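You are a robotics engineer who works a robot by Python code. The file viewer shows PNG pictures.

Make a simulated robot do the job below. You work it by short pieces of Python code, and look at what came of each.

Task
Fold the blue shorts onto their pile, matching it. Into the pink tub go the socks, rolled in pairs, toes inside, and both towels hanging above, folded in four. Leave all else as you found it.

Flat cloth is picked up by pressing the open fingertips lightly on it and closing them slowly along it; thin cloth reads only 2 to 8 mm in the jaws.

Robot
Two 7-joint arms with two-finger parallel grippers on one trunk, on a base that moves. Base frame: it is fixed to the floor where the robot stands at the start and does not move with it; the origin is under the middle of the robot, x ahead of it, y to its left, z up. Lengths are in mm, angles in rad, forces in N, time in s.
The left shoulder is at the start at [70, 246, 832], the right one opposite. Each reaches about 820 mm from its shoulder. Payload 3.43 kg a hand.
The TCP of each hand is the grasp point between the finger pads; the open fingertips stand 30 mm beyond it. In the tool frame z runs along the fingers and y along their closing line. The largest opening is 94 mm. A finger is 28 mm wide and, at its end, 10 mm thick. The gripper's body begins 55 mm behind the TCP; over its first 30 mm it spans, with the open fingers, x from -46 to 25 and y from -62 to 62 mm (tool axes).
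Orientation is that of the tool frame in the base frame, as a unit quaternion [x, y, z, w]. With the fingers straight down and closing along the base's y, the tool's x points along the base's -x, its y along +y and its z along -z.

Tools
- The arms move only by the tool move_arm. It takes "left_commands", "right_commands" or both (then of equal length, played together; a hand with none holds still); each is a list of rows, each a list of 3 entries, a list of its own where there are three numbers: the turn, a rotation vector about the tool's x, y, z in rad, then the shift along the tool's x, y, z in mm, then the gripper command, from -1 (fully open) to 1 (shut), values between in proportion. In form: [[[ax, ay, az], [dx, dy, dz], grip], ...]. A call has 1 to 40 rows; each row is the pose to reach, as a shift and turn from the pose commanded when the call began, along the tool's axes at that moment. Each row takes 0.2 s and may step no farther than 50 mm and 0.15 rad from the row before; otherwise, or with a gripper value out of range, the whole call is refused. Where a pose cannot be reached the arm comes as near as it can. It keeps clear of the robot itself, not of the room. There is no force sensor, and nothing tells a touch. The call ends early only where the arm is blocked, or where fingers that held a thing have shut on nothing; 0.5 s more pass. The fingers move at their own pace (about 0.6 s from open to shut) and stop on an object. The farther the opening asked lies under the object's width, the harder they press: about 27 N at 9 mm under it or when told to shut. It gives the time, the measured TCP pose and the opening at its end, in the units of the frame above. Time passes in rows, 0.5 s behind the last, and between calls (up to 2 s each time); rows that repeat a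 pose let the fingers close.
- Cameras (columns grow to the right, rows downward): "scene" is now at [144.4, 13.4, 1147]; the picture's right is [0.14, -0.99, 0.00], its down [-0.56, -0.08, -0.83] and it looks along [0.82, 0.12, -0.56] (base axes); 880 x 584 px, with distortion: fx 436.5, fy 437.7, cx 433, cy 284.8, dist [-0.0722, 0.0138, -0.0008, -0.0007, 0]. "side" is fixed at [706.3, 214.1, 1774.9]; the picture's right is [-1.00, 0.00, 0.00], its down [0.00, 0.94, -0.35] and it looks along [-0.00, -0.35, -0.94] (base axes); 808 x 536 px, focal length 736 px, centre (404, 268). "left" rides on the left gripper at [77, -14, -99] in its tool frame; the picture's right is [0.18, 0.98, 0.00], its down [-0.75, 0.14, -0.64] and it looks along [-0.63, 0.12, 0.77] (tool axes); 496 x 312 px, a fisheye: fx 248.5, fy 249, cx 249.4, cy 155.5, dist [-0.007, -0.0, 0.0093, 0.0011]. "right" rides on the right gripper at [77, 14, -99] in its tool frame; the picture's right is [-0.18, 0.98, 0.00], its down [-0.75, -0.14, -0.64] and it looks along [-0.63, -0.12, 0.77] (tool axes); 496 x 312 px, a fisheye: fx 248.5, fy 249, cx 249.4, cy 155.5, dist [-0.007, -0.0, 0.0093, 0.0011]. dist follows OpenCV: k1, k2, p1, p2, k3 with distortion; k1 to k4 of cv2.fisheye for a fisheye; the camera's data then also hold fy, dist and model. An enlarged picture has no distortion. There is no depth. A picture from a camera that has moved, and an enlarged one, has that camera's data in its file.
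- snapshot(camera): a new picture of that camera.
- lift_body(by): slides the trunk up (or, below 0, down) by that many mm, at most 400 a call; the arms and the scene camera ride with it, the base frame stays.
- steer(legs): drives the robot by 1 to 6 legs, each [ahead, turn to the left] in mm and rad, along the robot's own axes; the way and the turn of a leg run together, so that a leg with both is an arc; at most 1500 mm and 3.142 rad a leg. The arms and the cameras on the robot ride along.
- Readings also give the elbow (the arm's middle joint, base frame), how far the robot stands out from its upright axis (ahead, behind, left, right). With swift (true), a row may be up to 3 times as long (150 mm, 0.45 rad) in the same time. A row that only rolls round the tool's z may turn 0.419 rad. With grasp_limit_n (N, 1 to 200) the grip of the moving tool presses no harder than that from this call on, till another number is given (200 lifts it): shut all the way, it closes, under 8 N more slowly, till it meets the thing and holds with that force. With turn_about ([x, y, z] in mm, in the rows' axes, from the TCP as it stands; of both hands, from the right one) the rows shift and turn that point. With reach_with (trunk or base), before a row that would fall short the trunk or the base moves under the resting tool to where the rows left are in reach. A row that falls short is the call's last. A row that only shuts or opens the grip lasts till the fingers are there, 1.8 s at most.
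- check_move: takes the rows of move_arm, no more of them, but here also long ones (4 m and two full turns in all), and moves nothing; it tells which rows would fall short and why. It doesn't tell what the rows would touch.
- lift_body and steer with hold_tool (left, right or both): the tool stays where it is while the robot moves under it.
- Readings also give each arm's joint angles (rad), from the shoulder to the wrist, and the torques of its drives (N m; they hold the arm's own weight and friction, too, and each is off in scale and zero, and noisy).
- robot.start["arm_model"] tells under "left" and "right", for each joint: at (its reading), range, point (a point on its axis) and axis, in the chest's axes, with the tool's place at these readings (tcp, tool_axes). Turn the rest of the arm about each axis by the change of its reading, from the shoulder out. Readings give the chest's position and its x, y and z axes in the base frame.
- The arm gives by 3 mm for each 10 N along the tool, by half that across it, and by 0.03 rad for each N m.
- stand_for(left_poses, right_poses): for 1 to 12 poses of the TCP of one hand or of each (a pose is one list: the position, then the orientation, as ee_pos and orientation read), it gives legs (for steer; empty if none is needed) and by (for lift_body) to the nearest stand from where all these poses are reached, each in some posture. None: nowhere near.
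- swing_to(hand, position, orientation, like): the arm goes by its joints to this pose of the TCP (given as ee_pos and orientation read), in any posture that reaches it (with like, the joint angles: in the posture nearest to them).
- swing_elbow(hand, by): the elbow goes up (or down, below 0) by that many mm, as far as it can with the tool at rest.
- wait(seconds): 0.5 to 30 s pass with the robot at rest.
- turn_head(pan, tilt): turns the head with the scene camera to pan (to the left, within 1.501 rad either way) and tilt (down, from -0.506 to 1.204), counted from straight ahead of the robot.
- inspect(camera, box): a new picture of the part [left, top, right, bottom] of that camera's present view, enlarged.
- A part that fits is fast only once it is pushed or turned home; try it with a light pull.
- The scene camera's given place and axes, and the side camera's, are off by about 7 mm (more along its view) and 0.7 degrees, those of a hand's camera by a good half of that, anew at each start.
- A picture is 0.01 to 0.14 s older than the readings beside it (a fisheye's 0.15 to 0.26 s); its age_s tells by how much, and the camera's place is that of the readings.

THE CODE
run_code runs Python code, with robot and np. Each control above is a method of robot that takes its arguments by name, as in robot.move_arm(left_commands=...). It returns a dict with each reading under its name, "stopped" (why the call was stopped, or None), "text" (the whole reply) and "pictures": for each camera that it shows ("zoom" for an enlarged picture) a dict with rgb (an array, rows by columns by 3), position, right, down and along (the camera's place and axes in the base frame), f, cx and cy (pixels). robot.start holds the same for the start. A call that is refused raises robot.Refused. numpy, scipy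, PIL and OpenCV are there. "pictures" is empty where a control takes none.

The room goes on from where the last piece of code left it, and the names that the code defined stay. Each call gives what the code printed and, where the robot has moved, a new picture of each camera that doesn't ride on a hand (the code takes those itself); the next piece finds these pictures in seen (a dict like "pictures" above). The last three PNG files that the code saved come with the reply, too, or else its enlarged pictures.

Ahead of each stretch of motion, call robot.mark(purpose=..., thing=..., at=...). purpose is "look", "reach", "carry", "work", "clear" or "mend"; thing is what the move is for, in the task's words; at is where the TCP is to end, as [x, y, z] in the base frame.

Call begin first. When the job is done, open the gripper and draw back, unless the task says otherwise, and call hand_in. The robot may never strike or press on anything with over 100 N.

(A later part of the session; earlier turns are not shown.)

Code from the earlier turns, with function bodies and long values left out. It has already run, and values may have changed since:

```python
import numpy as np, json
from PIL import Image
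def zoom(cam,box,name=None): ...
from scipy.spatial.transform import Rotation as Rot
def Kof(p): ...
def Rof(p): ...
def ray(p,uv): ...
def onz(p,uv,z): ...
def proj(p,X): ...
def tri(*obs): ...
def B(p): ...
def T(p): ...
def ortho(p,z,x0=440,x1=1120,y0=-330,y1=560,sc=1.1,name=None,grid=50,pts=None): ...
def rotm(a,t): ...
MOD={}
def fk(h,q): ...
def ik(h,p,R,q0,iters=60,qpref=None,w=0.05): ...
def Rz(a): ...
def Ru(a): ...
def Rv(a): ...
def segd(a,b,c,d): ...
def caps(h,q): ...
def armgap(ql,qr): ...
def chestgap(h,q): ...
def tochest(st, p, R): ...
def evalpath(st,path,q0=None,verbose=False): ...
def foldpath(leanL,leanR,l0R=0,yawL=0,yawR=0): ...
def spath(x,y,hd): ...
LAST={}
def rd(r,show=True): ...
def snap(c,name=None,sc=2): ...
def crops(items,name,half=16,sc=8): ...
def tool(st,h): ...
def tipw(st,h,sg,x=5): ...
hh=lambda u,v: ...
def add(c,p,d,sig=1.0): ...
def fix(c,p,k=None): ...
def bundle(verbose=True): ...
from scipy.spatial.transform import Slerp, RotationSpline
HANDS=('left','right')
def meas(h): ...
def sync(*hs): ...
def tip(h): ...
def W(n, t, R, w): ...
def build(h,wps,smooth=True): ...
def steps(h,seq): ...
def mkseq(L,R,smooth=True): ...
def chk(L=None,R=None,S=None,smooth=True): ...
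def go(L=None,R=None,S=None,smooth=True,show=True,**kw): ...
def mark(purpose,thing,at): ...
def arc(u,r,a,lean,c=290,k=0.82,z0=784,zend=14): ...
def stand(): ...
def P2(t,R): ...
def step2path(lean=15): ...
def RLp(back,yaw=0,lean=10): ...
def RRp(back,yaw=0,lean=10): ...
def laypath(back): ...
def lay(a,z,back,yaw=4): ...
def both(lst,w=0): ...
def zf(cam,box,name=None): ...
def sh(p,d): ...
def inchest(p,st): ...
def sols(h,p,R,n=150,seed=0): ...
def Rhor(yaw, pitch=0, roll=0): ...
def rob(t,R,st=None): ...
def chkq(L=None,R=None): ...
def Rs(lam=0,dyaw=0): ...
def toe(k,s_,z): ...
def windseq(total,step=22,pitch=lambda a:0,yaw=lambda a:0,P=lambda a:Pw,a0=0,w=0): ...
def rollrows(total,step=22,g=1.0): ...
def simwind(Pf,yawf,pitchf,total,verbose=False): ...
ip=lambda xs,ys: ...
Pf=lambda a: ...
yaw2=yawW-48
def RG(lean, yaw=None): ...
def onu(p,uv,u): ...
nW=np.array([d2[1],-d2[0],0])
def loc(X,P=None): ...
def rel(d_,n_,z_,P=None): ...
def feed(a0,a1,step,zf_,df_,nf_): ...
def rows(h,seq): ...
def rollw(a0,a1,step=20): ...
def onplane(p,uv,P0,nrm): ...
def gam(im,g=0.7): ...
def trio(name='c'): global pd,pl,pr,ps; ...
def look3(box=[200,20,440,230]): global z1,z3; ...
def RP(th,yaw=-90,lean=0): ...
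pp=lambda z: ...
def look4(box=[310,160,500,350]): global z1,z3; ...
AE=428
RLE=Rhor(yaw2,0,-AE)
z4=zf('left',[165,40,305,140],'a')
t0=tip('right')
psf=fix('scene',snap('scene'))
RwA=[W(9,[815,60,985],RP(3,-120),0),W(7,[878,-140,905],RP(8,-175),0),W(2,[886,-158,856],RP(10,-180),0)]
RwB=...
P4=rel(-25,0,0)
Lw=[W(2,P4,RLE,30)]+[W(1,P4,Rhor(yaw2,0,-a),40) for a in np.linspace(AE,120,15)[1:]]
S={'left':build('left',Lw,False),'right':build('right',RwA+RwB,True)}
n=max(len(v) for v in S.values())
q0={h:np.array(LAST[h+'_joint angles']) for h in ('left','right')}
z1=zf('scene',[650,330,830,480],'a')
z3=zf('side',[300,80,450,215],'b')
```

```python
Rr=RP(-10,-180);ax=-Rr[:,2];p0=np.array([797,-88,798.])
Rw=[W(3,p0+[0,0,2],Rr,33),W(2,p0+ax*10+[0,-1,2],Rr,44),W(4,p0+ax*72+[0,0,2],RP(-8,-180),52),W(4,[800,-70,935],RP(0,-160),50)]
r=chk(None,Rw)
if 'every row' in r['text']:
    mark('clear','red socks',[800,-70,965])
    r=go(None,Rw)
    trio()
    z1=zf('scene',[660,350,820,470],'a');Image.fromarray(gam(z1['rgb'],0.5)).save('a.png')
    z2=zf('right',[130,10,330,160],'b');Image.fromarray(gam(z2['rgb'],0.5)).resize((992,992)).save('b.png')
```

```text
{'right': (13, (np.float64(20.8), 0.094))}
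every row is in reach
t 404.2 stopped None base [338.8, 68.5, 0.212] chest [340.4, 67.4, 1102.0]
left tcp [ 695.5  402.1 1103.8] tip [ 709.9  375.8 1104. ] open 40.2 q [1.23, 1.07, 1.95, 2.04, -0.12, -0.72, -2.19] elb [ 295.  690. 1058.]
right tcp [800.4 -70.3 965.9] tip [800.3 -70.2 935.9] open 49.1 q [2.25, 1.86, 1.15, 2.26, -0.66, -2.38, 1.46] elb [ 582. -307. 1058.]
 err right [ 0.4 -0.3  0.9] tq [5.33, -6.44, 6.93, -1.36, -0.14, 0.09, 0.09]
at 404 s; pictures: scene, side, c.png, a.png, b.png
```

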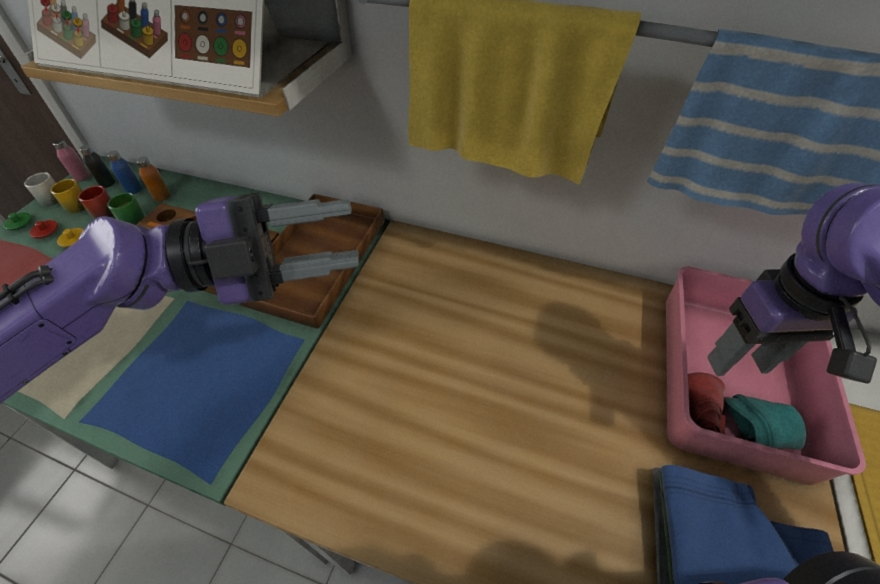

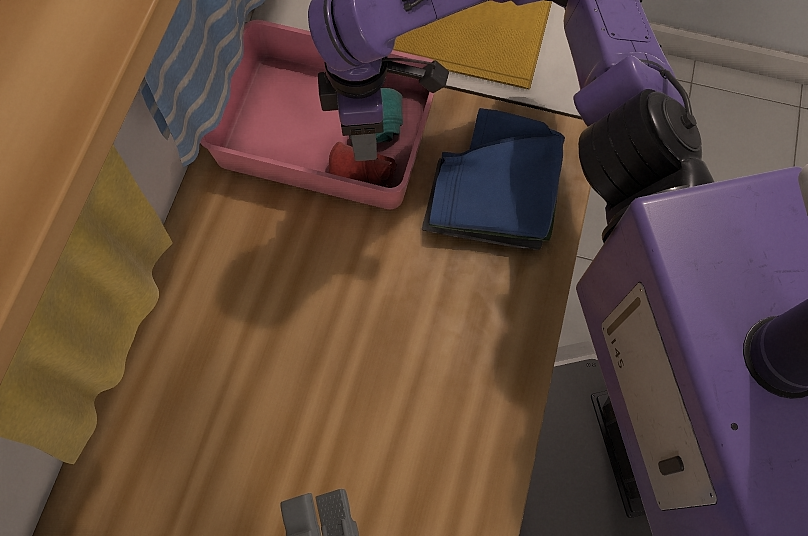

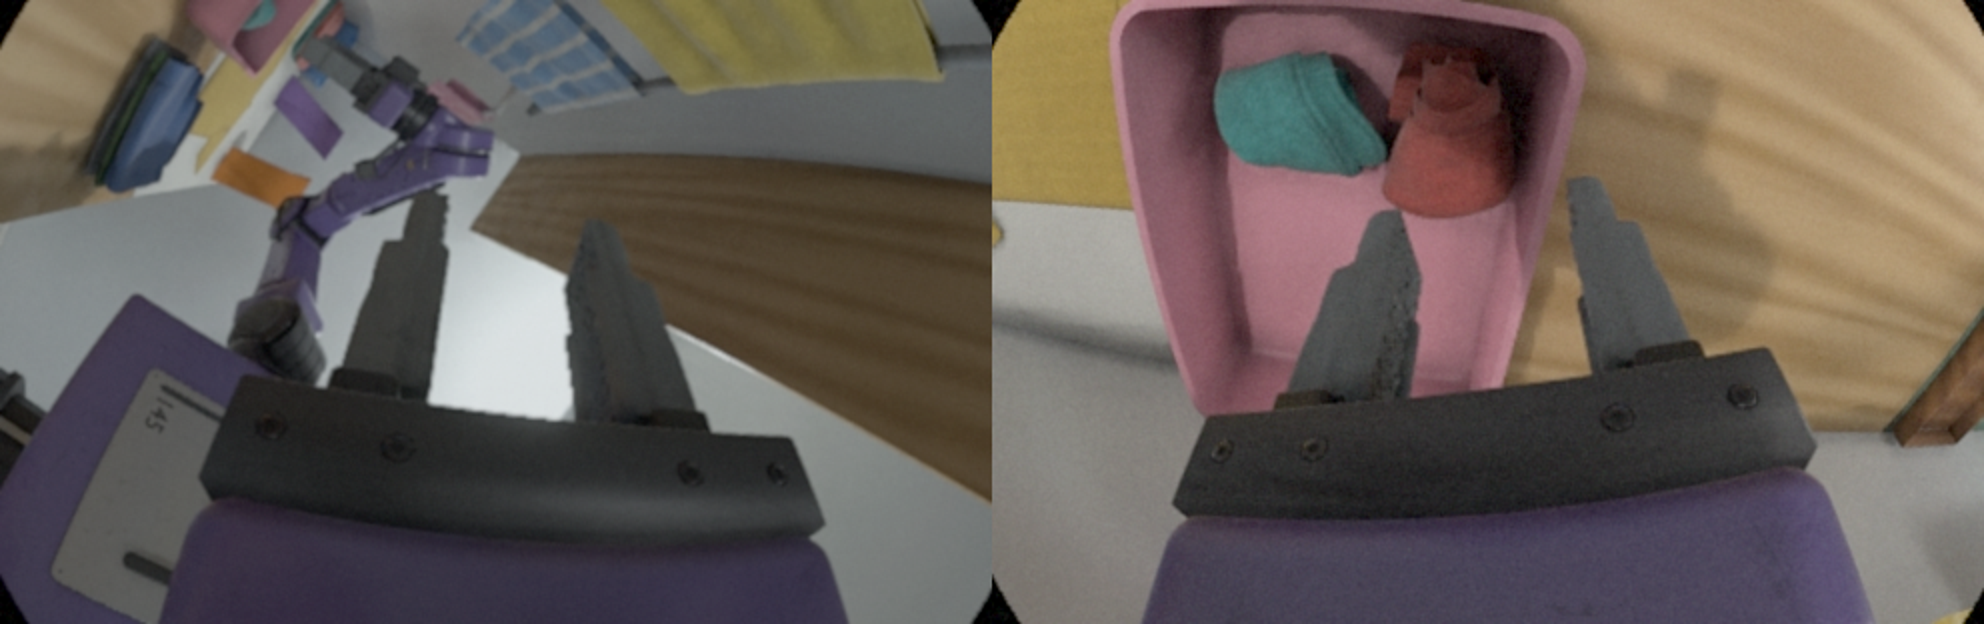

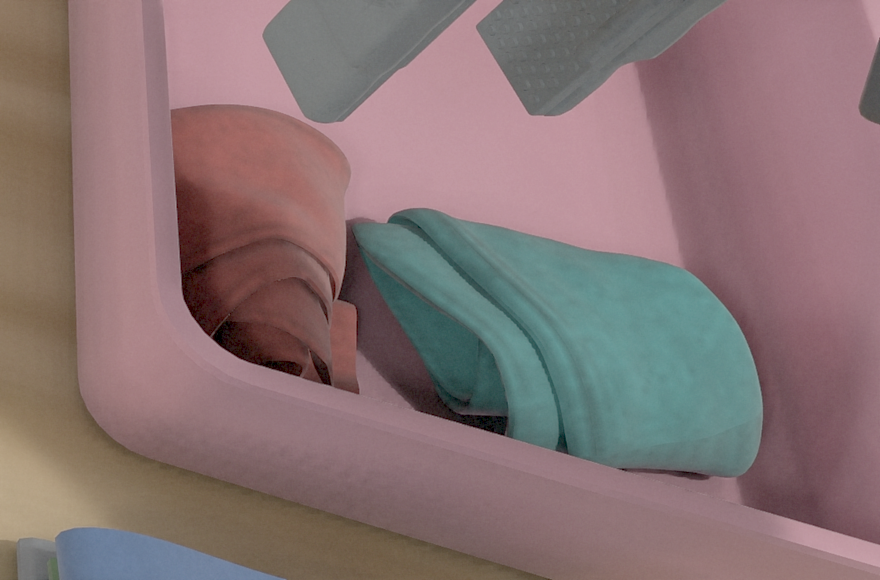

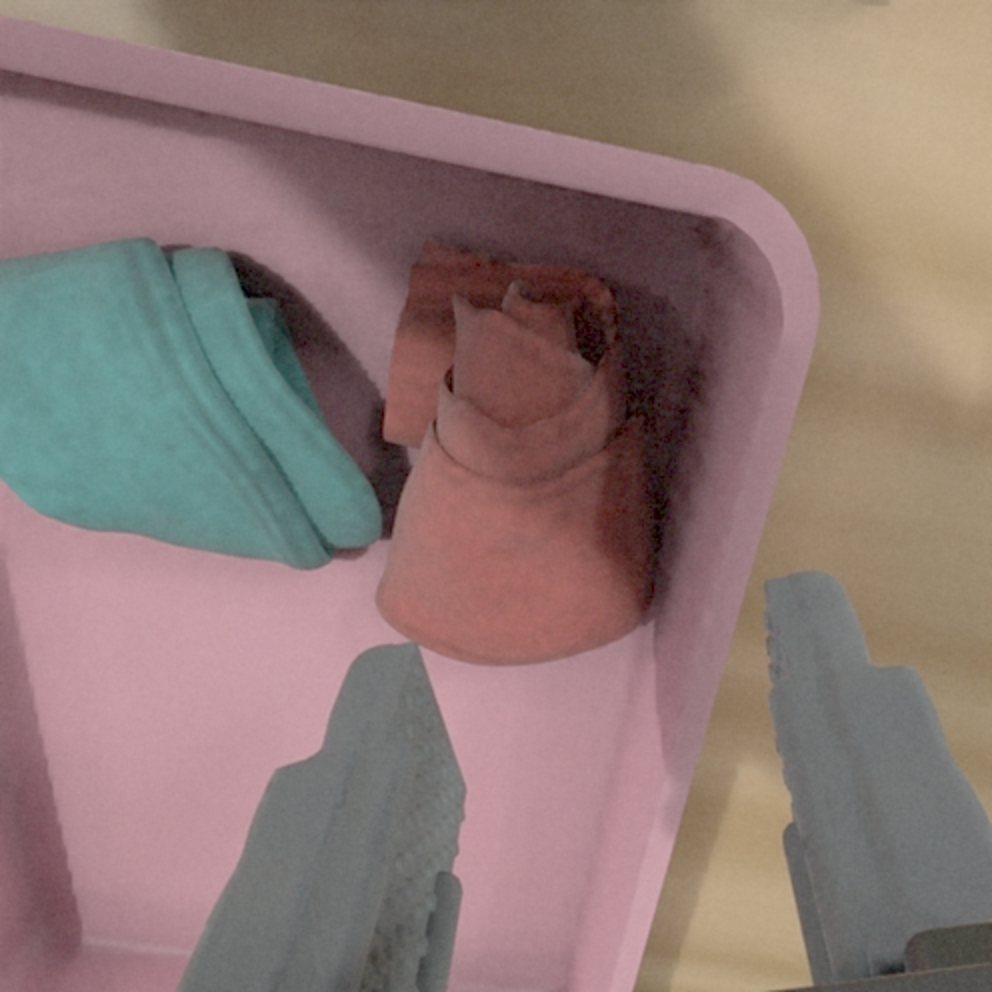

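```python
zb1=zf('scene',[630,10,880,240],'a');Image.fromarray(gam(zb1['rgb'],0.6)).save('a.png')
zb2=zf('side',[110,0,290,190],'b');Image.fromarray(gam(zb2['rgb'],0.6)).save('b.png')
zb3=zf('left',[200,0,360,100],'c');Image.fromarray(gam(zb3['rgb'],0.6)).resize((992,992)).save('c.png')
```

```text
at 404 s; pictures: a.png, b.png, c.png
```

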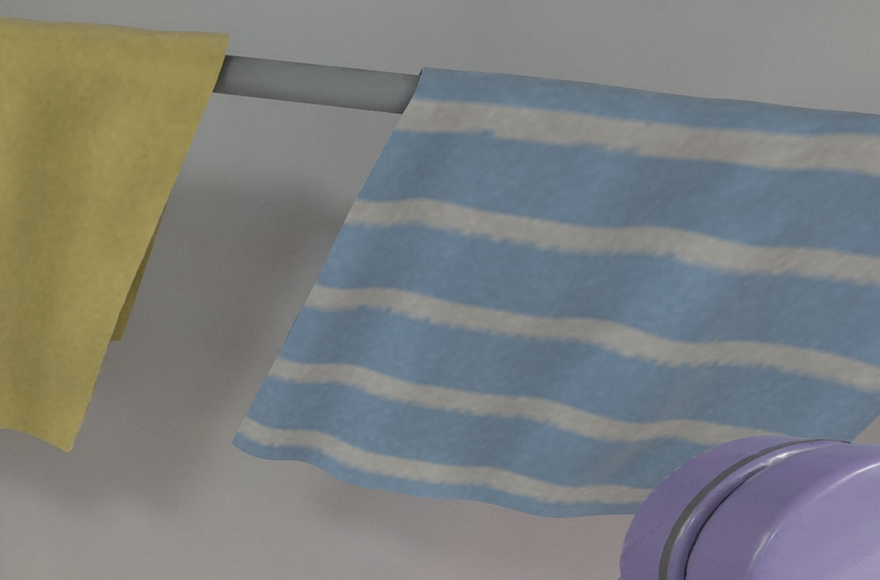

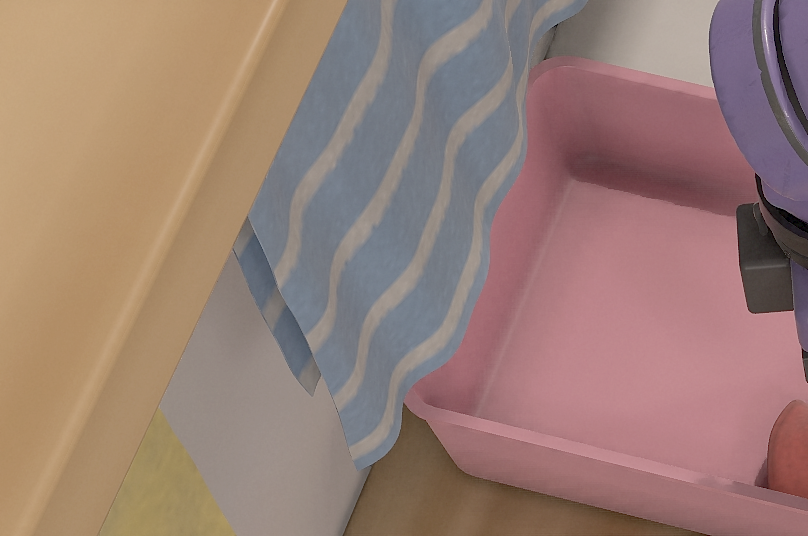

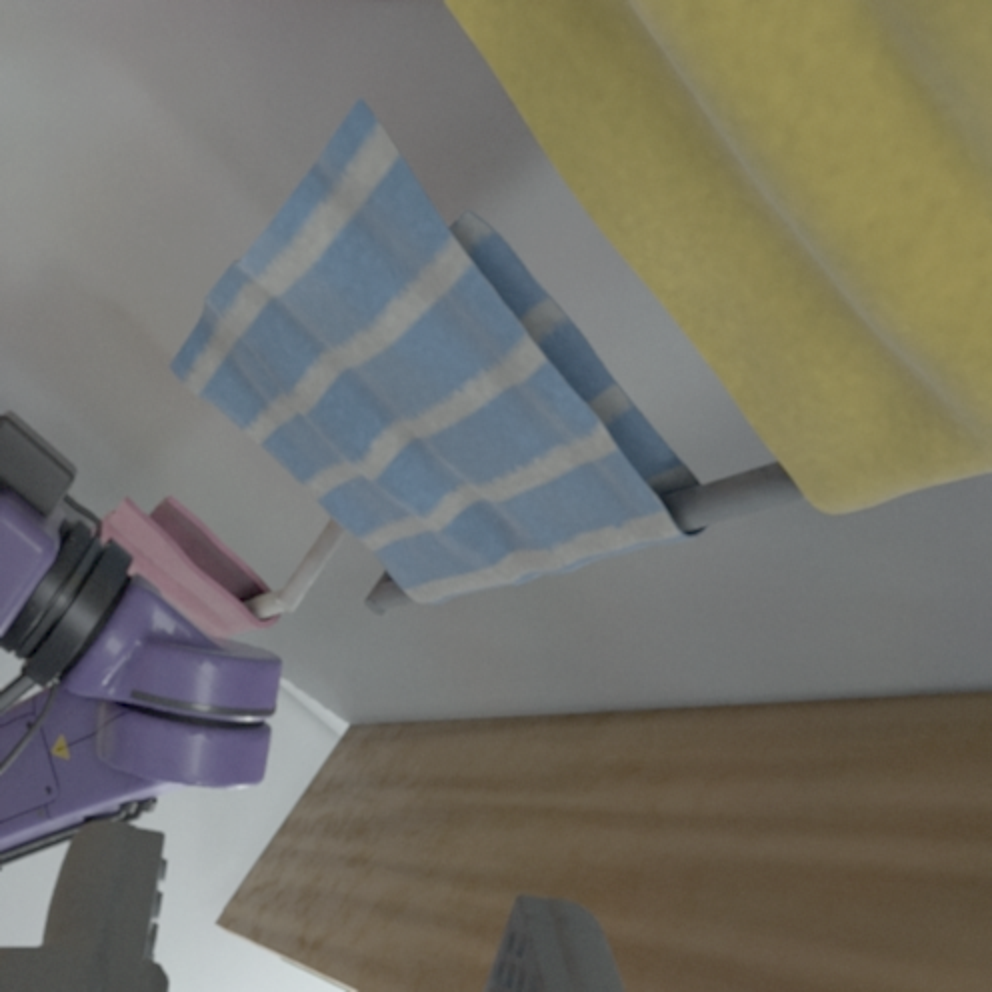

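```python
for nm,obs in [('front L',[(zb1,(232,442)),(zb2,(358,469)),(zb3,hh(361,98))]),('back L',[(zb2,(313,396)),(zb3,hh(468,211))]),('top L',[(zb1,(421,68)),(zb3,hh(697,535))]),('yel front R',[(zb1,(72,452))]+[(fix('side',snap('side')),(172,244))])]:
    X,e=tri(*obs);print(nm,T(X).round(1),e)
# front right corner from an earlier free scene view
X,e=tri((psf,(854,223)),(zb3,hh(171,369)));print('front R',T(X).round(1),e)
X,e=tri((psf,(854,223)),(zb2,(588,1)));print('front R?',T(X).round(1),e)
print(T(onplane(zb1,np.array([[122,340.]]),np.array([975,170,0]),np.array([0,1,0.]))) if 0 else onplane(zb1,np.array([[122,340.],[229,34]]),np.array([975,168,0]),np.array([0,1,0.])))
```

```text
front L [ 950.2   86.6 1068.5] [1.7, 2.1, 1.5]
back L [ 955.6   81.5 1115.3] [1.7, 1.7]
top L [ 940.1   82.  1250.4] [1.3, 1.3]
yel front R [ 941.4  167.5 1048.3] [0.5, 0.5]
front R [ 931.  -147.1 1076.8] [1.9, 1.9]
front R? [ 932.1 -143.1 1077.1] [3.4, 3.4]
[[ 847.17  168.   1170.25]
 [ 819.79  168.   1289.15]]
at 404 s; pictures: none, as the robot has not moved
```

```python
def GL(back,phi): return Ru(phi*1.0)@RLp(back,0,0)
def GR(back,phi): return Ru(-phi*1.0)@RRp(back,0,0)
print(GL(137,20).round(2),GR(137,20).round(2))
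def two(c,psi,a,z,back,half,lean=12,dv=0):
    Q=Rz(psi);c=np.array([c[0],c[1],0.])
    return (c+Q@[a,half+dv,z],RLp(back,psi,lean)),(c+Q@[a,-half+dv,z],RRp(back,psi,lean))
def dens(keys,n=3):
    out=[]
    for k0,k1 in zip(keys[:-1],keys[1:]):
        for t in np.linspace(0,1,n+1)[1:]:
            d={}
            for i,h in enumerate(('left','right')):
                R=Slerp([0,1],Rot.from_matrix([k0[i][1],k1[i][1]]))(t).as_matrix();p=(1-t)*np.array(k0[i][0])+t*np.array(k1[i][0])
                d[h]=(p-30*R[:,2],R)
            out.append(d)
    return out
def ev2(st,path,q0):
    q=dict(q0);rec=[]
    for step in path:
        es=[];ez=[]
        for h,(p,R) in step.items():
            q[h],e=ik(h,*tochest(st,p,R),q[h]);es.append(e);ez.append(fk(h,q[h])[2][3][2]+st[3])
        rec.append([es[0],es[1],armgap(q['left'],q['right']),min(chestgap(h,q[h]) for h in q),min(ez)])
    return np.array(rec),q
KB=((np.array([955,72,1092.]),GL(137,20)),(np.array([940,-132,1100.]),GR(137,20)))
KY=((np.array([950,391,1085.]),GL(137,20)),(np.array([947,181,1075.]),GR(137,20)))
def foldkeys(c,psi):
    m=np.array([c[0],c[1],0])+Rz(psi)@[82,0,0]
    return [two(c,psi,-5,1130,50,102,15),two(c,psi,165,935,35,102,15),two(c,psi,18,790,28,102,15),two(c,psi,0,850,15,102,10),
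            two(m,psi-45,0,860,0,80,10),two(m,psi-90,0,786,0,64,9),two(m,psi-90,0,930,0,64,9),two(m,psi-45,0,990,10,64,9)]
qn={'left':np.array([1.5,1.0,1.5,1.8,-0.5,-0.5,-0.5]),'right':np.array([1.7,1.2,1.1,1.9,0.5,-0.5,0.5])}
print({h:MOD[h]['at'].round(2) for h in MOD})
print(fk('left',MOD['left']['at'])[2][:3].round())
```

```text
[[ 0.   -0.73  0.68]
 [ 0.94 -0.23 -0.25]
 [ 0.34  0.64  0.69]] [[ 0.    0.73  0.68]
 [-0.94 -0.23  0.25]
 [ 0.34 -0.64  0.69]]
{'left': array([ 2.63,  0.72,  1.05,  1.61, -0.01, -2.25,  1.58]), 'right': array([ 2.62,  0.62,  1.38,  1.72,  0.24, -2.38,  2.06])}
[[ 70. 177.   0.]
 [ 70. 246.   0.]
 [102. 303.  57.]]
at 404 s; pictures: none, as the robot has not moved
```

```python
print(KB,KY,qn)
a=snap('scene');b=snap('side')
from PIL import Image
Image.fromarray(a['rgb']).save('s1.png');Image.fromarray(b['rgb']).save('s2.png')
```

```text
((array([ 955.,   72., 1092.]), array([[ 0.  , -0.73,  0.68],
       [ 0.94, -0.23, -0.25],
       [ 0.34,  0.64,  0.69]])), (array([ 940., -132., 1100.]), array([[ 0.  ,  0.73,  0.68],
       [-0.94, -0.23,  0.25],
       [ 0.34, -0.64,  0.69]]))) ((array([ 950.,  391., 1085.]), array([[ 0.  , -0.73,  0.68],
       [ 0.94, -0.23, -0.25],
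       [ 0.34,  0.64,  0.69]])), (array([ 947.,  181., 1075.]), array([[ 0.  ,  0.73,  0.68],
       [-0.94, -0.23,  0.25],
       [ 0.34, -0.64,  0.69]]))) {'left': array([ 1.5,  1. ,  1.5,  1.8, -0.5, -0.5, -0.5]), 'right': array([ 1.7,  1.2,  1.1,  1.9,  0.5, -0.5,  0.5])}
at 404 s; pictures: s1.png, s2.png
```

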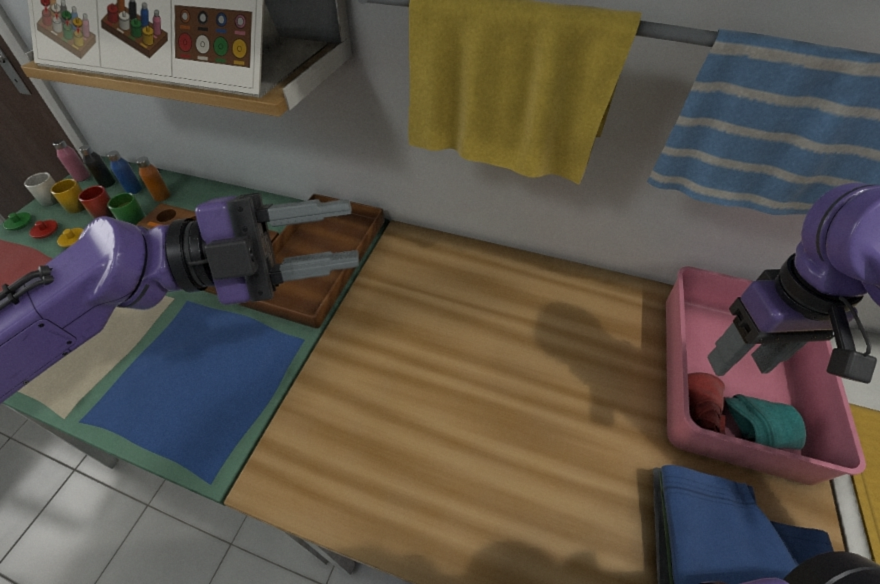

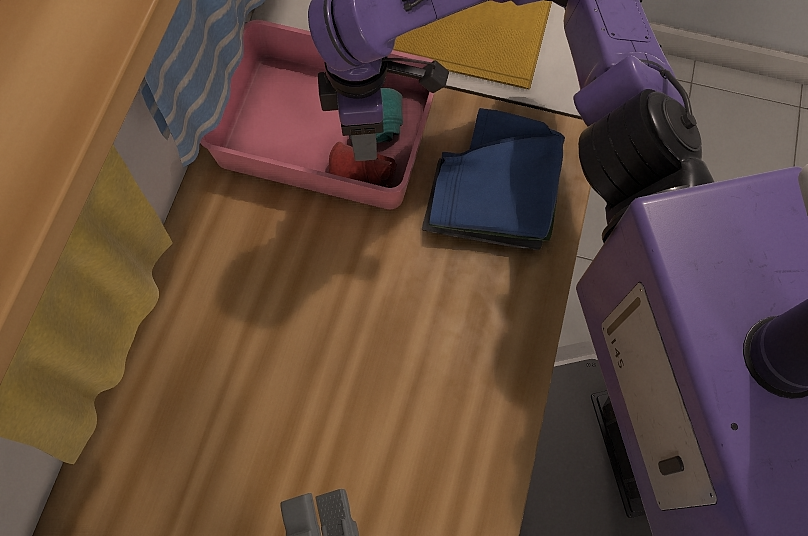

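```python
import time, itertools
def tubkeys():
    c=(0,-151)
    return [two(c,0,900,990,25,64,9),two(c,0,985,975,28,64,9),two(c,0,1025,900,22,64,9),two(c,0,912,790,20,64,9),two(c,0,890,830,20,64,9),two(c,0,860,930,20,64,9)]
def pre(K,d=70): return tuple((p-d*R[:,2]*[1,1,.6],R) for p,R in K)
def summ(rec): return [round(rec[:,0].max()),round(rec[:,1].max()),round(rec[:,2].min()),round(rec[:,3].min()),round(rec[:,4].min())]
def settle(st,key,q0):
    q=dict(q0)
    for i,h in enumerate(('left','right')):
        p,R=key[i];q[h],e=ik(h,*tochest(st,p-30*R[:,2],R),q[h],iters=150)
    return q
t0=time.time()
for st in [(200,150,0,1100),(200,150,-10,1100),(250,130,-10,1100),(280,130,-10,1100),(300,130,-10,1100),(345,130,-15,1100),(280,130,-10,1000),(345,130,-15,1000)]:
    o=[]
    for keys in ([pre(KB),KB],[pre(KY),KY],tubkeys(),foldkeys((740,150),15)):
        q=settle(st,keys[0],qn);rec,q=ev2(st,dens(keys,2),q);o.append(summ(rec))
    print(st,o)
print(time.time()-t0)
```

```text
(200, 150, 0, 1100) [[0, 0, 145, 144, 1033], [0, 0, 150, 152, 964], [217, 101, 136, 126, 1040], [68, 0, 9, 125, 923]]
(200, 150, -10, 1100) [[0, 0, 145, 135, 1019], [0, 17, 155, 124, 968], [161, 136, 85, 129, 1039], [95, 0, -8, 118, 953]]
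(250, 130, -10, 1100) [[0, 0, 145, 119, 1017], [0, 0, 150, 124, 955], [102, 63, 62, 119, 1049], [0, 0, 46, 98, 922]]
(280, 130, -10, 1100) [[0, 0, 145, 104, 1019], [202, 0, 213, 122, 903], [75, 33, 62, 115, 1053], [0, 0, 52, 90, 907]]
(300, 130, -10, 1100) [[12, 0, 145, 97, 1022], [151, 0, 192, 121, 929], [55, 4, 62, 119, 1053], [13, 0, 52, 83, 897]]
(345, 130, -15, 1100) [[44, 0, 149, 78, 1018], [0, 0, 150, 106, 895], [0, 0, 62, 137, 1028], [85, 0, 52, 70, 889]]
(280, 130, -10, 1000) [[0, 0, 145, 73, 959], [0, 0, 150, 141, 866], [82, 131, 70, 96, 996], [23, 0, 52, 133, 871]]
(345, 130, -15, 1000) [[0, 0, 145, 40, 958], [0, 0, 150, 124, 782], [0, 0, 62, 126, 991], [122, 0, 52, 91, 855]]
2.677431106567383
at 404 s; pictures: none, as the robot has not moved
```

```python
print({k:v for k,v in LAST.items() if 'stand' in k or 'out' in k or 'reach' in k}); print(list(LAST.keys()))
for h in HANDS: print(h,MOD[h]['rg'].round(2).tolist())
res=[]
t0=time.time()
for u,v,hd,z in itertools.product((280,310,340),(50,90,130),(-20,-10,0,10),(1100,)):
    st=(u,v,hd,z);o=[]
    for keys in (tubkeys(),[pre(KB),KB],[pre(KY),KY]):
        q=settle(st,keys[0],qn);rec,q=ev2(st,dens(keys,1),q);o.append(summ(rec))
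    if max(o[0][:2])<15: print(st,o)
print(time.time()-t0)
```

```text
{'stands out': [540.0, 270.0, 560.0, 600.0], "left joints allow a turn about the tool's z of": [1.222, -5.934], "right joints allow a turn about the tool's z of": [1.571, -4.712]}
['stopped', 'time', 'left_ee_pos', 'left_orientation', 'left_opening', 'left_joint angles', 'left_joint torques', 'left_elbow', 'right_ee_pos', 'right_orientation', 'right_opening', 'right_joint angles', 'right_joint torques', 'right_elbow', 'trunk travel left (down, up)', 'robot x, y, heading', 'stands out', 'chest position', 'chest axes', 'head pan, tilt', "left joints allow a turn about the tool's z of", "right joints allow a turn about the tool's z of", 'taken']
left [[-1.15, 2.97], [-0.4, 2.57], [-2.57, 2.57], [0.03, 2.51], [-2.86, 2.86], [-2.86, 2.86], [-3.0, 3.0]]
right [[-1.15, 2.97], [-0.4, 2.57], [-2.57, 2.57], [0.03, 2.51], [-2.86, 2.86], [-2.86, 2.86], [-3.0, 3.0]]
(310, 50, -10, 1100) [[0, 0, 62, 152, 992], [0, 0, 145, 109, 1001], [27, 0, 159, 101, 957]]
(340, 50, -20, 1100) [[0, 0, 62, 161, 994], [2, 0, 145, 89, 987], [0, 52, 179, 99, 932]]
(340, 50, -10, 1100) [[0, 0, 62, 148, 991], [2, 0, 145, 87, 1002], [0, 0, 150, 97, 908]]
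(340, 90, -20, 1100) [[0, 1, 62, 154, 1043], [6, 0, 145, 86, 1000], [0, 0, 150, 89, 922]]
(340, 90, -10, 1100) [[0, 0, 62, 138, 1009], [10, 0, 146, 86, 1017], [0, 0, 150, 106, 901]]
(340, 130, -20, 1100) [[0, 13, 60, 146, 1063], [12, 0, 147, 84, 1012], [0, 0, 150, 103, 909]]
4.66077733039856
at 404 s; pictures: none, as the robot has not moved
```

```python
BOX={'yel':([935,162,1045],[968,412,1255]),'rail':([940,-235,1230],[960,470,1250]),'wall':([1079,-2000,0],[1300,2000,3000]),'shelf':([780,-600,1501],[1100,800,1540]),'pile':([530,-230,700],[710,-25,832])}
def envgap(st,h,q,names=('yel','rail','wall','shelf','pile')):
    g={};Q=Rz(st[2]);o=np.array([st[0],st[1],st[3]])
    for a,b,r in caps(h,q):
        X=(a+(b-a)*np.linspace(0,1,8)[:,None])@Q.T+o
        for n in names:
            lo,hi=BOX[n];g[n]=min(g.get(n,1e9),(np.linalg.norm(X-np.clip(X,lo,hi),axis=1)-r).min())
    return g
def ev3(st,path,q0,names=('yel','rail','wall','shelf','pile')):
    q=dict(q0);rec=[]
    for step in path:
        es=[];ez=[]
        for h,(p,R) in step.items():
            q[h],e=ik(h,*tochest(st,p,R),q[h]);es.append(e);ez.append(fk(h,q[h])[2][3][2]+st[3])
        rec.append([es[0],es[1],armgap(q['left'],q['right']),min(chestgap(h,q[h]) for h in q),min(ez),min(min(envgap(st,h,q[h],names).values()) for h in q),max(q[h][3] for h in q)])
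    return np.array(rec),q
def summ(rec): return [round(rec[:,0].max()),round(rec[:,1].max()),round(rec[:,2].min()),round(rec[:,3].min()),round(rec[:,4].min()),round(rec[:,5].min()),round(rec[:,6].max(),2)]
def foldkeys(c,psi,b0=35):
    m=np.array([c[0],c[1],0])+Rz(psi)@[82,0,0]
    return [two(c,psi,-5,1125,b0,102,15),two(c,psi,165,935,35,102,15),two(c,psi,18,790,28,102,15),two(c,psi,0,850,15,102,10),
            two(m,psi-45,0,860,0,80,10),two(m,psi-90,0,786,0,64,9),two(m,psi-90,0,915,0,64,9),two(m+[-20,-40,0],psi-45,0,985,15,64,9)]
t0=time.time();res=[]
for (u,v,hd),z,u0,v0,psi in itertools.product([(310,50,-10),(325,70,-10),(340,90,-12)],(1050,1150),(720,750,780),(105,130),(0,15)):
    st=(u,v,hd,z);keys=foldkeys((u0,v0),psi)
    q=settle(st,keys[0],qn);rec,q=ev3(st,dens([keys[0]]+keys,2),q);s=summ(rec)
    res.append((st,u0,v0,psi,s))
for r_ in sorted(res,key=lambda r:max(r[4][:2])+max(0,15-r[4][5])+max(0,30-r[4][2]))[:20]: print(r_)
print(time.time()-t0)
```

```text
((310, 50, -10, 1150), 750, 105, 0, [12, 8, 39, 11, 918, -37, np.float64(2.48)])
((310, 50, -10, 1050), 750, 105, 0, [5, 14, 28, 77, 864, -37, np.float64(2.48)])
((325, 70, -10, 1150), 780, 105, 0, [0, 0, 33, 19, 921, -55, np.float64(2.47)])
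((310, 50, -10, 1050), 750, 130, 0, [5, 9, 27, 67, 868, -44, np.float64(2.48)])
((310, 50, -10, 1150), 720, 105, 0, [39, 0, 50, 4, 906, -19, np.float64(2.48)])
((325, 70, -10, 1050), 780, 105, 0, [0, 1, 27, 86, 867, -55, np.float64(2.44)])
((310, 50, -10, 1050), 780, 105, 15, [10, 0, 50, 107, 894, -50, np.float64(2.48)])
((310, 50, -10, 1150), 720, 130, 0, [40, 20, 47, 2, 911, -20, np.float64(2.48)])
((325, 70, -10, 1050), 780, 130, 0, [0, 0, 25, 77, 870, -55, np.float64(2.45)])
((325, 70, -10, 1150), 750, 105, 0, [23, 0, 46, 15, 907, -37, np.float64(2.48)])
((310, 50, -10, 1150), 780, 105, 15, [12, 0, 52, 57, 946, -50, np.float64(2.48)])
((340, 90, -12, 1050), 780, 105, 0, [8, 9, 37, 88, 863, -55, np.float64(2.48)])
((310, 50, -10, 1050), 780, 105, 0, [0, 0, 17, 80, 876, -55, np.float64(2.39)])
((325, 70, -10, 1150), 720, 105, 0, [49, 10, 52, 14, 895, -19, np.float64(2.48)])
((340, 90, -12, 1050), 780, 130, 0, [13, 7, 35, 80, 865, -55, np.float64(2.48)])
((340, 90, -12, 1150), 780, 105, 0, [13, 0, 44, 23, 913, -55, np.float64(2.48)])
((310, 50, -10, 1050), 780, 130, 15, [14, 0, 47, 99, 899, -55, np.float64(2.48)])
((325, 70, -10, 1050), 750, 105, 0, [19, 32, 32, 83, 857, -37, np.float64(2.48)])
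((325, 70, -10, 1150), 780, 105, 15, [19, 0, 52, 57, 933, -50, np.float64(2.48)])
((325, 70, -10, 1150), 750, 130, 0, [26, 7, 44, 5, 913, -44, np.float64(2.48)])
10.63711428642273
at 404 s; pictures: none, as the robot has not moved
```

```python
t0=time.time();res=[]
for u,v,hd,z in itertools.product((195,220),(110,140),(-5,5),(1050,1120)):
    st=(u,v,hd,z);o=[]
    for keys in ([pre(KB),KB],[pre(KY),KY]):
        q=settle(st,keys[0],qn);rec,q=ev3(st,dens(keys,1),q,('wall',));o.append(summ(rec))
    if max(o[0][:2]+o[1][:2])>10: print('no',st,o);continue
    for u0,v0,psi in itertools.product((650,680),(135,),(0,15,25)):
        keys=foldkeys((u0,v0),psi)
        q=settle(st,keys[0],qn);rec,q=ev3(st,dens([keys[0]]+keys,2),q);s=summ(rec)
        res.append((st,u0,v0,psi,s,o[0][6],o[1][6]))
for r_ in sorted(res,key=lambda r:max(r[4][:2])+max(0,15-r[4][5])+max(0,40-r[4][2])+100*max(0,r[4][6]-2.3))[:24]: print(r_)
print(time.time()-t0)
```

```text
no (195, 110, -5, 1120) [[0, 0, 145, 156, 1034, 106, np.float64(1.01)], [0, 93, 211, 123, 1035, 106, np.float64(1.16)]]
no (195, 110, 5, 1120) [[70, 0, 188, 122, 1021, 95, np.float64(1.29)], [0, 0, 150, 148, 996, 111, np.float64(0.85)]]
no (195, 140, 5, 1120) [[23, 0, 151, 124, 1039, 119, np.float64(1.26)], [0, 0, 150, 158, 992, 111, np.float64(0.89)]]
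((220, 140, 5, 1120), 650, 135, 15, [0, 0, 46, 50, 881, 6, np.float64(2.3)], np.float64(1.4), np.float64(1.08))
((195, 140, -5, 1120), 680, 135, 25, [0, 0, 52, 71, 937, 4, np.float64(2.28)], np.float64(0.99), np.float64(1.19))
((220, 110, 5, 1120), 680, 135, 25, [0, 0, 52, 58, 905, 4, np.float64(2.26)], np.float64(1.43), np.float64(1.05))
((220, 140, 5, 1120), 650, 135, 25, [0, 0, 52, 23, 896, 4, np.float64(2.3)], np.float64(1.4), np.float64(1.08))
((220, 140, 5, 1120), 680, 135, 25, [0, 0, 52, 47, 907, 4, np.float64(2.21)], np.float64(1.4), np.float64(1.08))
((220, 110, 5, 1120), 650, 135, 15, [0, 0, 47, 58, 881, 6, np.float64(2.34)], np.float64(1.43), np.float64(1.05))
((220, 110, 5, 1120), 650, 135, 25, [0, 0, 52, 32, 895, 4, np.float64(2.34)], np.float64(1.43), np.float64(1.05))
((195, 140, -5, 1120), 650, 135, 15, [0, 0, 52, 66, 903, 6, np.float64(2.36)], np.float64(0.99), np.float64(1.19))
((220, 140, -5, 1120), 680, 135, 25, [0, 0, 52, 46, 925, 4, np.float64(2.36)], np.float64(1.17), np.float64(1.34))
((195, 140, -5, 1120), 650, 135, 25, [0, 0, 52, 41, 923, 4, np.float64(2.37)], np.float64(0.99), np.float64(1.19))
((195, 140, -5, 1120), 680, 135, 15, [0, 0, 38, 95, 917, -2, np.float64(2.28)], np.float64(0.99), np.float64(1.19))
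((220, 110, -5, 1120), 680, 135, 25, [0, 0, 52, 53, 925, 4, np.float64(2.4)], np.float64(1.19), np.float64(1.31))
((195, 140, -5, 1050), 650, 135, 15, [0, 0, 52, 66, 875, 6, np.float64(2.42)], np.float64(1.12), np.float64(1.31))
((220, 140, -5, 1120), 650, 135, 15, [0, 0, 52, 43, 894, 6, np.float64(2.42)], np.float64(1.17), np.float64(1.34))
((195, 140, 5, 1050), 650, 135, 25, [0, 0, 52, 42, 877, -7, np.float64(2.3)], np.float64(1.37), np.float64(1.04))
((220, 140, -5, 1120), 680, 135, 15, [0, 0, 52, 71, 905, -2, np.float64(2.35)], np.float64(1.17), np.float64(1.34))
((220, 140, 5, 1050), 680, 135, 25, [0, 0, 52, 45, 879, -8, np.float64(2.28)], np.float64(1.5), np.float64(1.21))
((195, 140, -5, 1120), 650, 135, 0, [0, 0, 18, 58, 884, 14, np.float64(2.31)], np.float64(0.99), np.float64(1.19))
((195, 140, -5, 1050), 680, 135, 15, [0, 0, 36, 95, 887, -2, np.float64(2.33)], np.float64(1.12), np.float64(1.31))
((195, 110, -5, 1050), 650, 135, 15, [0, 0, 51, 79, 875, 6, np.float64(2.46)], np.float64(1.14), np.float64(1.29))
((220, 110, -5, 1120), 650, 135, 15, [0, 0, 52, 59, 895, 6, np.float64(2.46)], np.float64(1.19), np.float64(1.31))
((220, 140, -5, 1120), 650, 135, 25, [0, 0, 52, 16, 911, 4, np.float64(2.44)], np.float64(1.17), np.float64(1.34))
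((195, 110, 5, 1050), 680, 135, 25, [0, 0, 28, 78, 888, 1, np.float64(2.25)], np.float64(1.4), np.float64(1.01))
((220, 110, -5, 1120), 680, 135, 15, [0, 0, 52, 79, 906, -2, np.float64(2.39)], np.float64(1.19), np.float64(1.31))
9.138048887252808
at 404 s; pictures: none, as the robot has not moved
```

```python
print(stand())
S2=(200,126,0,1100);S1=(343,107,-15,1100)
qc={h:np.array(LAST[h+'_joint angles']) for h in HANDS}
def poses(st,q):
    o=[]
    for h in('left','right'):
        x,R,_,_=fk(h,q[h]);Q=Rz(st[2]);R=Q@R;o.append((Q@x+[st[0],st[1],st[3]]+30*R[:,2],R))
    return tuple(o)
k0=poses(S2,qc);print(k0)
for i in (0,1): print(np.degrees(Rot.from_matrix(k0[i][1].T@KB[i][1]).magnitude()))
mid=((np.array([790,110,1080.]),Slerp([0,1],Rot.from_matrix([k0[0][1],KB[0][1]]))(.6).as_matrix()),(np.array([740,-230,1030.]),Slerp([0,1],Rot.from_matrix([k0[1][1],KB[1][1]]))(.6).as_matrix()))
rec,q=ev3(S2,dens([k0,mid,pre(KB),KB],5),qc,('yel','wall','pile'));print(rec.round(1));print({h:q[h].round(2) for h in q})
keys=[KB,two((0,-30),0,800,1190,120,102,0),two((0,-10),0,700,1205,90,102,10)]+foldkeys((665,140),18)
rec,q=ev3(S2,dens(keys,3),q,('yel','wall','pile'));print(rec.round(1));print({h:q[h].round(2) for h in q})
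k1=poses(S1,q);print(k1[0][0],k1[1][0])
rec,q=ev3(S1,dens([k1]+tubkeys(),3),q);print(rec.round(1));print({h:q[h].round(2) for h in q})
```

```text
(np.float64(311.6236671423539), np.float64(152.6617505361162), np.float64(26.852693448271324), np.float64(1102.0))
((array([ 656.39,  145.36, 1101.84]), array([[ 0.86,  0.5 ,  0.03],
       [ 0.03,  0.02, -1.  ],
       [-0.5 ,  0.86,  0.  ]])), (array([ 535.22, -293.55,  933.78]), array([[-0.99,  0.12, -0.  ],
       [ 0.12,  0.99,  0.  ],
       [ 0.  ,  0.  , -1.  ]])))
110.19479293202903
166.43827591678712
[[   0.     0.   324.7  208.4 1051.2  114.2    2.4]
 [   0.     0.   289.9  170.9 1040.9  127.1    2.5]
 [   0.    11.6  260.5  156.7 1028.5  142.     2.5]
 [   0.     4.6  253.3  149.9 1019.4  145.6    2.5]
 [   0.1    0.   247.   165.  1008.5  128.5    2.4]
 [   0.1    0.   236.6  187.5 1000.3  109.3    2.3]
 [   0.2    0.   225.   200.8 1011.2   79.6    2.1]
 [   0.2    0.   211.6  207.3 1097.2   55.9    1.9]
 [   0.     0.   194.1  179.  1137.9   39.9    1.7]
 [   0.     0.   179.5  164.2 1117.4   38.7    1.4]
 [   0.     0.   172.5  163.2 1113.2   47.6    1.4]
 [   0.     0.   165.5  162.2 1107.9   52.7    1.3]
 [   0.     0.   158.5  160.9 1101.5   52.6    1.3]
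 [   0.     0.   151.5  159.3 1093.5   52.3    1.3]
 [   0.     0.   144.6  156.9 1083.3   41.7    1.2]]
{'left': array([ 1.6 , -0.23,  0.61,  0.66, -0.94,  1.54, -2.77]), 'right': array([ 1.94, -0.  , -0.21,  1.22, -2.6 , -2.08,  2.2 ])}
[[   0.     0.   128.6  146.8 1166.4   71.7    1.6]
 [   0.     0.   115.   115.4 1238.9  102.8    1.9]
 [   0.     0.    93.9   86.1 1288.5  144.5    2.2]
 [   0.     0.2  110.2   23.9 1319.5  171.     2.4]
 [   0.    61.   119.6    5.6 1341.7  199.5    2.4]
 [   0.   136.2  111.7    4.8 1359.   219.5    2.5]
 [   1.2  214.6  108.4   -1.8 1357.9  176.8    2.5]
 [  55.8    0.1  142.8   30.8 1263.   262.3    2.3]
 [ 113.8    0.   138.8   43.  1289.7  252.3    2.4]
 [  69.1    0.   148.5   86.2 1278.3  196.5    2.3]
 [  49.7    0.   168.6   99.3 1253.4  145.7    2.2]
 [   4.     0.   159.3  126.8 1210.1  104.6    2. ]
 [   0.     0.   159.2  121.8 1217.1  101.5    2.1]
 [   0.     0.   159.2  131.  1226.3   53.8    2.2]
 [   0.     0.   159.2  133.2 1223.7    8.4    2.3]
 [   0.     0.   155.1  120.9 1260.6   32.2    2.3]
 [   0.1    0.   148.8   98.9 1255.8   41.1    2.3]
 [   3.5    0.   142.6  116.9 1259.5   46.1    2.3]
 [ 175.8    0.   135.5   68.  1268.1   63.6    2.1]
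 [   0.1    0.   100.4   56.5 1271.6   81.     1.8]
 [   0.     0.    98.5  108.2 1248.    83.4    1.7]
 [   0.     0.    77.1  122.9 1219.1   68.1    1.7]
 [   0.     0.    55.8  109.  1184.8   56.1    1.7]
 [   0.     0.    26.7   83.4 1142.8   52.     1.7]
 [   0.     0.    24.6   82.9 1171.9   43.5    1.7]
 [   0.     0.    21.9   85.2 1195.3   41.9    1.7]
 [   0.     0.    19.1   88.8 1213.4   14.2    1.7]
 [   0.     0.    47.6  103.8 1267.7   47.3    1.8]
 [   0.     0.    53.2  100.5 1308.5   90.1    1.8]
 [   0.     0.    61.8   82.3 1330.3  134.9    1.9]]
{'left': array([ 2.65, -0.1 ,  0.29,  1.61,  0.45, -0.95, -1.64]), 'right': array([ 2.58,  0.27,  0.78,  1.9 , -0.66, -1.07,  0.29])}
[890.83  18.56 985.  ] [805.18 -76.56 985.  ]
[[   0.     0.    54.3   41.4 1301.    43.7    1.9]
 [   0.     0.    54.3    9.8 1264.2   65.1    1.8]
 [   0.1    0.    61.8   18.4 1227.5   82.8    1.6]
 [   0.     0.    61.8   39.2 1220.2   63.     1.5]
 [   0.     0.    61.8   59.4 1210.8   44.6    1.3]
 [   0.     0.    61.8   78.4 1199.    30.1    1.2]
 [   0.     0.    61.8   97.6 1182.2   37.4    1.1]
 [   0.     0.    61.8  114.1 1162.2   40.2    0.9]
 [   0.     0.    61.8  127.7 1137.5   22.8    0.7]
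 [   0.     0.    61.8  119.2 1147.    59.2    1. ]
 [   0.     0.    61.8  109.9 1149.7   95.5    1.3]
 [   0.     0.    61.8   99.2 1149.1  100.5    1.4]
 [   0.     0.    61.8   96.7 1158.8   99.1    1.5]
 [   0.     0.    61.8   94.5 1167.8   99.4    1.5]
 [   0.     0.    61.8   92.6 1176.2  101.4    1.6]
 [   0.     0.    61.8   88.5 1192.4  118.1    1.6]
 [   0.     0.    61.8   86.  1206.3  138.7    1.7]
 [   0.     0.    61.8   85.2 1218.1  126.7    1.7]]
{'left': array([ 2.42, -0.16,  0.7 ,  1.53, -0.57, -0.84,  0.02]), 'right': array([ 2.2 ,  0.76,  0.86,  1.73, -0.89, -1.05, -0.82])}
at 404 s; pictures: none, as the robot has not moved
```

```python
def trace(st,keys,q0,n=3,names=('yel','wall','pile'),show=True):
    q=dict(q0);out=[]
    for step in dens(keys,n):
        rec,q=ev3(st,[step],q,names);out.append((rec[0],dict(q)))
        if show: print(np.round(rec[0][:6]).astype(int).tolist(),q['left'].round(1).tolist(),q['right'].round(1).tolist())
    return out
fk_=foldkeys((665,140),18)
q=settle(S2,fk_[0],qn);print(q)
print('fold');o=trace(S2,fk_,q,2)
print('back to the rail')
keys=[fk_[0],two((0,0),0,720,1190,70,102,10),two((0,-30),0,800,1170,110,102,0),KB,pre(KB)]
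o=trace(S2,keys,q,4)
```

```text
{'left': array([ 2.76,  0.8 ,  1.11,  2.26, -0.87, -1.46,  0.44]), 'right': array([1.84, 0.89, 1.88, 2.01, 1.2 , 1.62, 1.88])}
fold
[0, 0, 159, 147, 1127, 169] [2.5, 0.8, 1.0, 2.2, -1.3, -1.3, 0.4] [1.7, 0.8, 1.8, 1.8, 1.1, 1.4, 1.9]
[0, 0, 159, 205, 1087, 105] [2.2, 0.8, 0.9, 2.0, -1.6, -1.0, 0.3] [1.5, 0.6, 1.7, 1.5, 1.1, 1.2, 1.8]
[0, 0, 159, 178, 1062, 77] [2.1, 0.8, 0.8, 2.2, -1.8, -1.1, 0.6] [1.4, 0.7, 1.6, 1.8, 1.0, 1.1, 2.0]
[0, 0, 159, 140, 1040, 8] [1.9, 0.7, 0.8, 2.3, -2.1, -1.1, 0.9] [1.3, 0.9, 1.5, 2.0, 0.8, 1.0, 2.1]
[0, 0, 152, 148, 1061, 38] [2.1, 0.7, 0.8, 2.3, -1.8, -1.1, 0.7] [1.4, 0.8, 1.5, 2.0, 0.9, 1.2, 2.1]
[0, 0, 143, 154, 1084, 46] [2.2, 0.7, 0.9, 2.3, -1.4, -1.1, 0.6] [1.5, 0.8, 1.5, 1.9, 1.0, 1.4, 2.0]
[0, 0, 107, 210, 1083, 72] [2.0, 0.7, 1.0, 1.9, -1.0, -1.2, -0.3] [1.5, 0.6, 1.6, 1.8, 1.0, 1.6, 2.4]
[0, 0, 99, 211, 1079, 83] [1.8, 0.4, 1.1, 1.3, -0.6, -1.5, -0.9] [1.5, 0.5, 1.6, 1.7, 1.0, 1.7, 2.7]
[0, 0, 69, 182, 981, 61] [1.7, 0.3, 1.2, 1.1, -0.7, -1.6, -1.3] [1.1, 0.4, 1.9, 1.7, 0.4, 2.0, 3.0]
[0, 0, 47, 109, 894, 28] [1.5, 0.1, 1.3, 0.8, -0.7, -1.7, -1.7] [0.7, 0.1, 2.2, 1.7, -0.3, 2.4, 3.0]
[0, 0, 49, 136, 928, 44] [1.6, 0.1, 1.3, 0.8, -0.6, -1.8, -1.6] [0.9, 0.1, 2.2, 1.7, -0.3, 2.5, 2.9]
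[0, 0, 47, 160, 973, 14] [1.8, 0.1, 1.3, 0.8, -0.5, -1.9, -1.5] [1.1, 0.1, 2.2, 1.7, -0.2, 2.7, 2.9]
[0, 0, 52, 182, 1010, 68] [1.9, 0.4, 1.3, 1.3, -0.6, -1.6, -1.1] [1.2, 0.3, 2.1, 1.8, -0.1, 2.6, 2.5]
[0, 0, 62, 190, 1042, 135] [2.1, 0.5, 1.2, 1.6, -0.7, -1.4, -0.7] [1.3, 0.4, 2.1, 1.9, 0.1, 2.5, 2.2]
back to the rail
[0, 0, 155, 67, 1160, 265] [2.7, 0.7, 1.2, 2.2, -1.1, -1.4, 0.5] [1.9, 1.0, 1.9, 2.1, 1.1, 1.6, 2.0]
[0, 0, 149, 64, 1153, 244] [2.6, 0.6, 1.2, 2.2, -1.2, -1.4, 0.5] [1.9, 1.2, 1.9, 2.2, 1.0, 1.5, 2.0]
[0, 0, 145, 65, 1144, 223] [2.6, 0.5, 1.2, 2.1, -1.4, -1.4, 0.5] [1.9, 1.3, 1.9, 2.3, 0.9, 1.4, 2.1]
[0, 0, 143, 72, 1134, 207] [2.5, 0.4, 1.2, 2.1, -1.6, -1.4, 0.6] [1.9, 1.4, 1.8, 2.4, 0.7, 1.3, 2.2]
[0, 0, 131, 78, 1124, 190] [2.5, 0.3, 1.2, 2.0, -1.9, -1.5, 0.8] [1.8, 1.4, 1.8, 2.4, 0.4, 1.2, 2.4]
[0, 0, 118, 88, 1116, 174] [2.4, 0.2, 1.1, 2.0, -2.0, -1.6, 1.0] [1.7, 1.4, 1.7, 2.4, 0.1, 1.1, 2.6]
[0, 0, 106, 101, 1106, 159] [2.4, 0.1, 1.0, 1.9, -2.1, -1.8, 1.1] [1.6, 1.4, 1.7, 2.4, -0.4, 1.1, 2.9]
[0, 0, 94, 114, 1069, 145] [2.3, -0.0, 0.9, 1.8, -2.2, -1.9, 1.3] [1.2, 1.3, 2.0, 2.3, -0.7, 1.1, 3.0]
[0, 0, 109, 126, 980, 113] [2.2, -0.1, 0.8, 1.6, -2.4, -1.9, 1.3] [0.6, 1.0, 2.5, 2.1, -1.0, 0.8, 3.0]
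[0, 38, 106, 127, 946, 86] [2.1, -0.2, 0.6, 1.4, -2.5, -1.8, 1.4] [0.6, 0.8, 2.5, 1.9, -1.2, 0.7, 3.0]
[0, 88, 107, 129, 936, 67] [1.9, -0.3, 0.5, 1.1, -2.7, -1.7, 1.4] [0.7, 0.7, 2.5, 1.8, -1.3, 0.6, 3.0]
[0, 143, 115, 148, 932, 42] [1.7, -0.4, 0.2, 0.7, -2.8, -1.6, 1.4] [0.7, 0.7, 2.5, 1.7, -1.4, 0.5, 3.0]
[0, 144, 121, 147, 930, 53] [1.7, -0.4, 0.2, 0.8, -2.7, -1.7, 1.5] [0.7, 0.7, 2.5, 1.7, -1.4, 0.5, 3.0]
[0, 145, 126, 142, 928, 53] [1.8, -0.4, 0.2, 0.9, -2.7, -1.8, 1.5] [0.6, 0.7, 2.5, 1.7, -1.4, 0.6, 3.0]
[0, 147, 132, 140, 926, 53] [1.8, -0.3, 0.2, 1.0, -2.6, -1.9, 1.5] [0.6, 0.7, 2.5, 1.8, -1.4, 0.6, 3.0]
[0, 149, 137, 138, 926, 53] [1.8, -0.3, 0.2, 1.1, -2.6, -1.9, 1.6] [0.6, 0.8, 2.5, 1.8, -1.4, 0.6, 3.0]
at 404 s; pictures: none, as the robot has not moved
```

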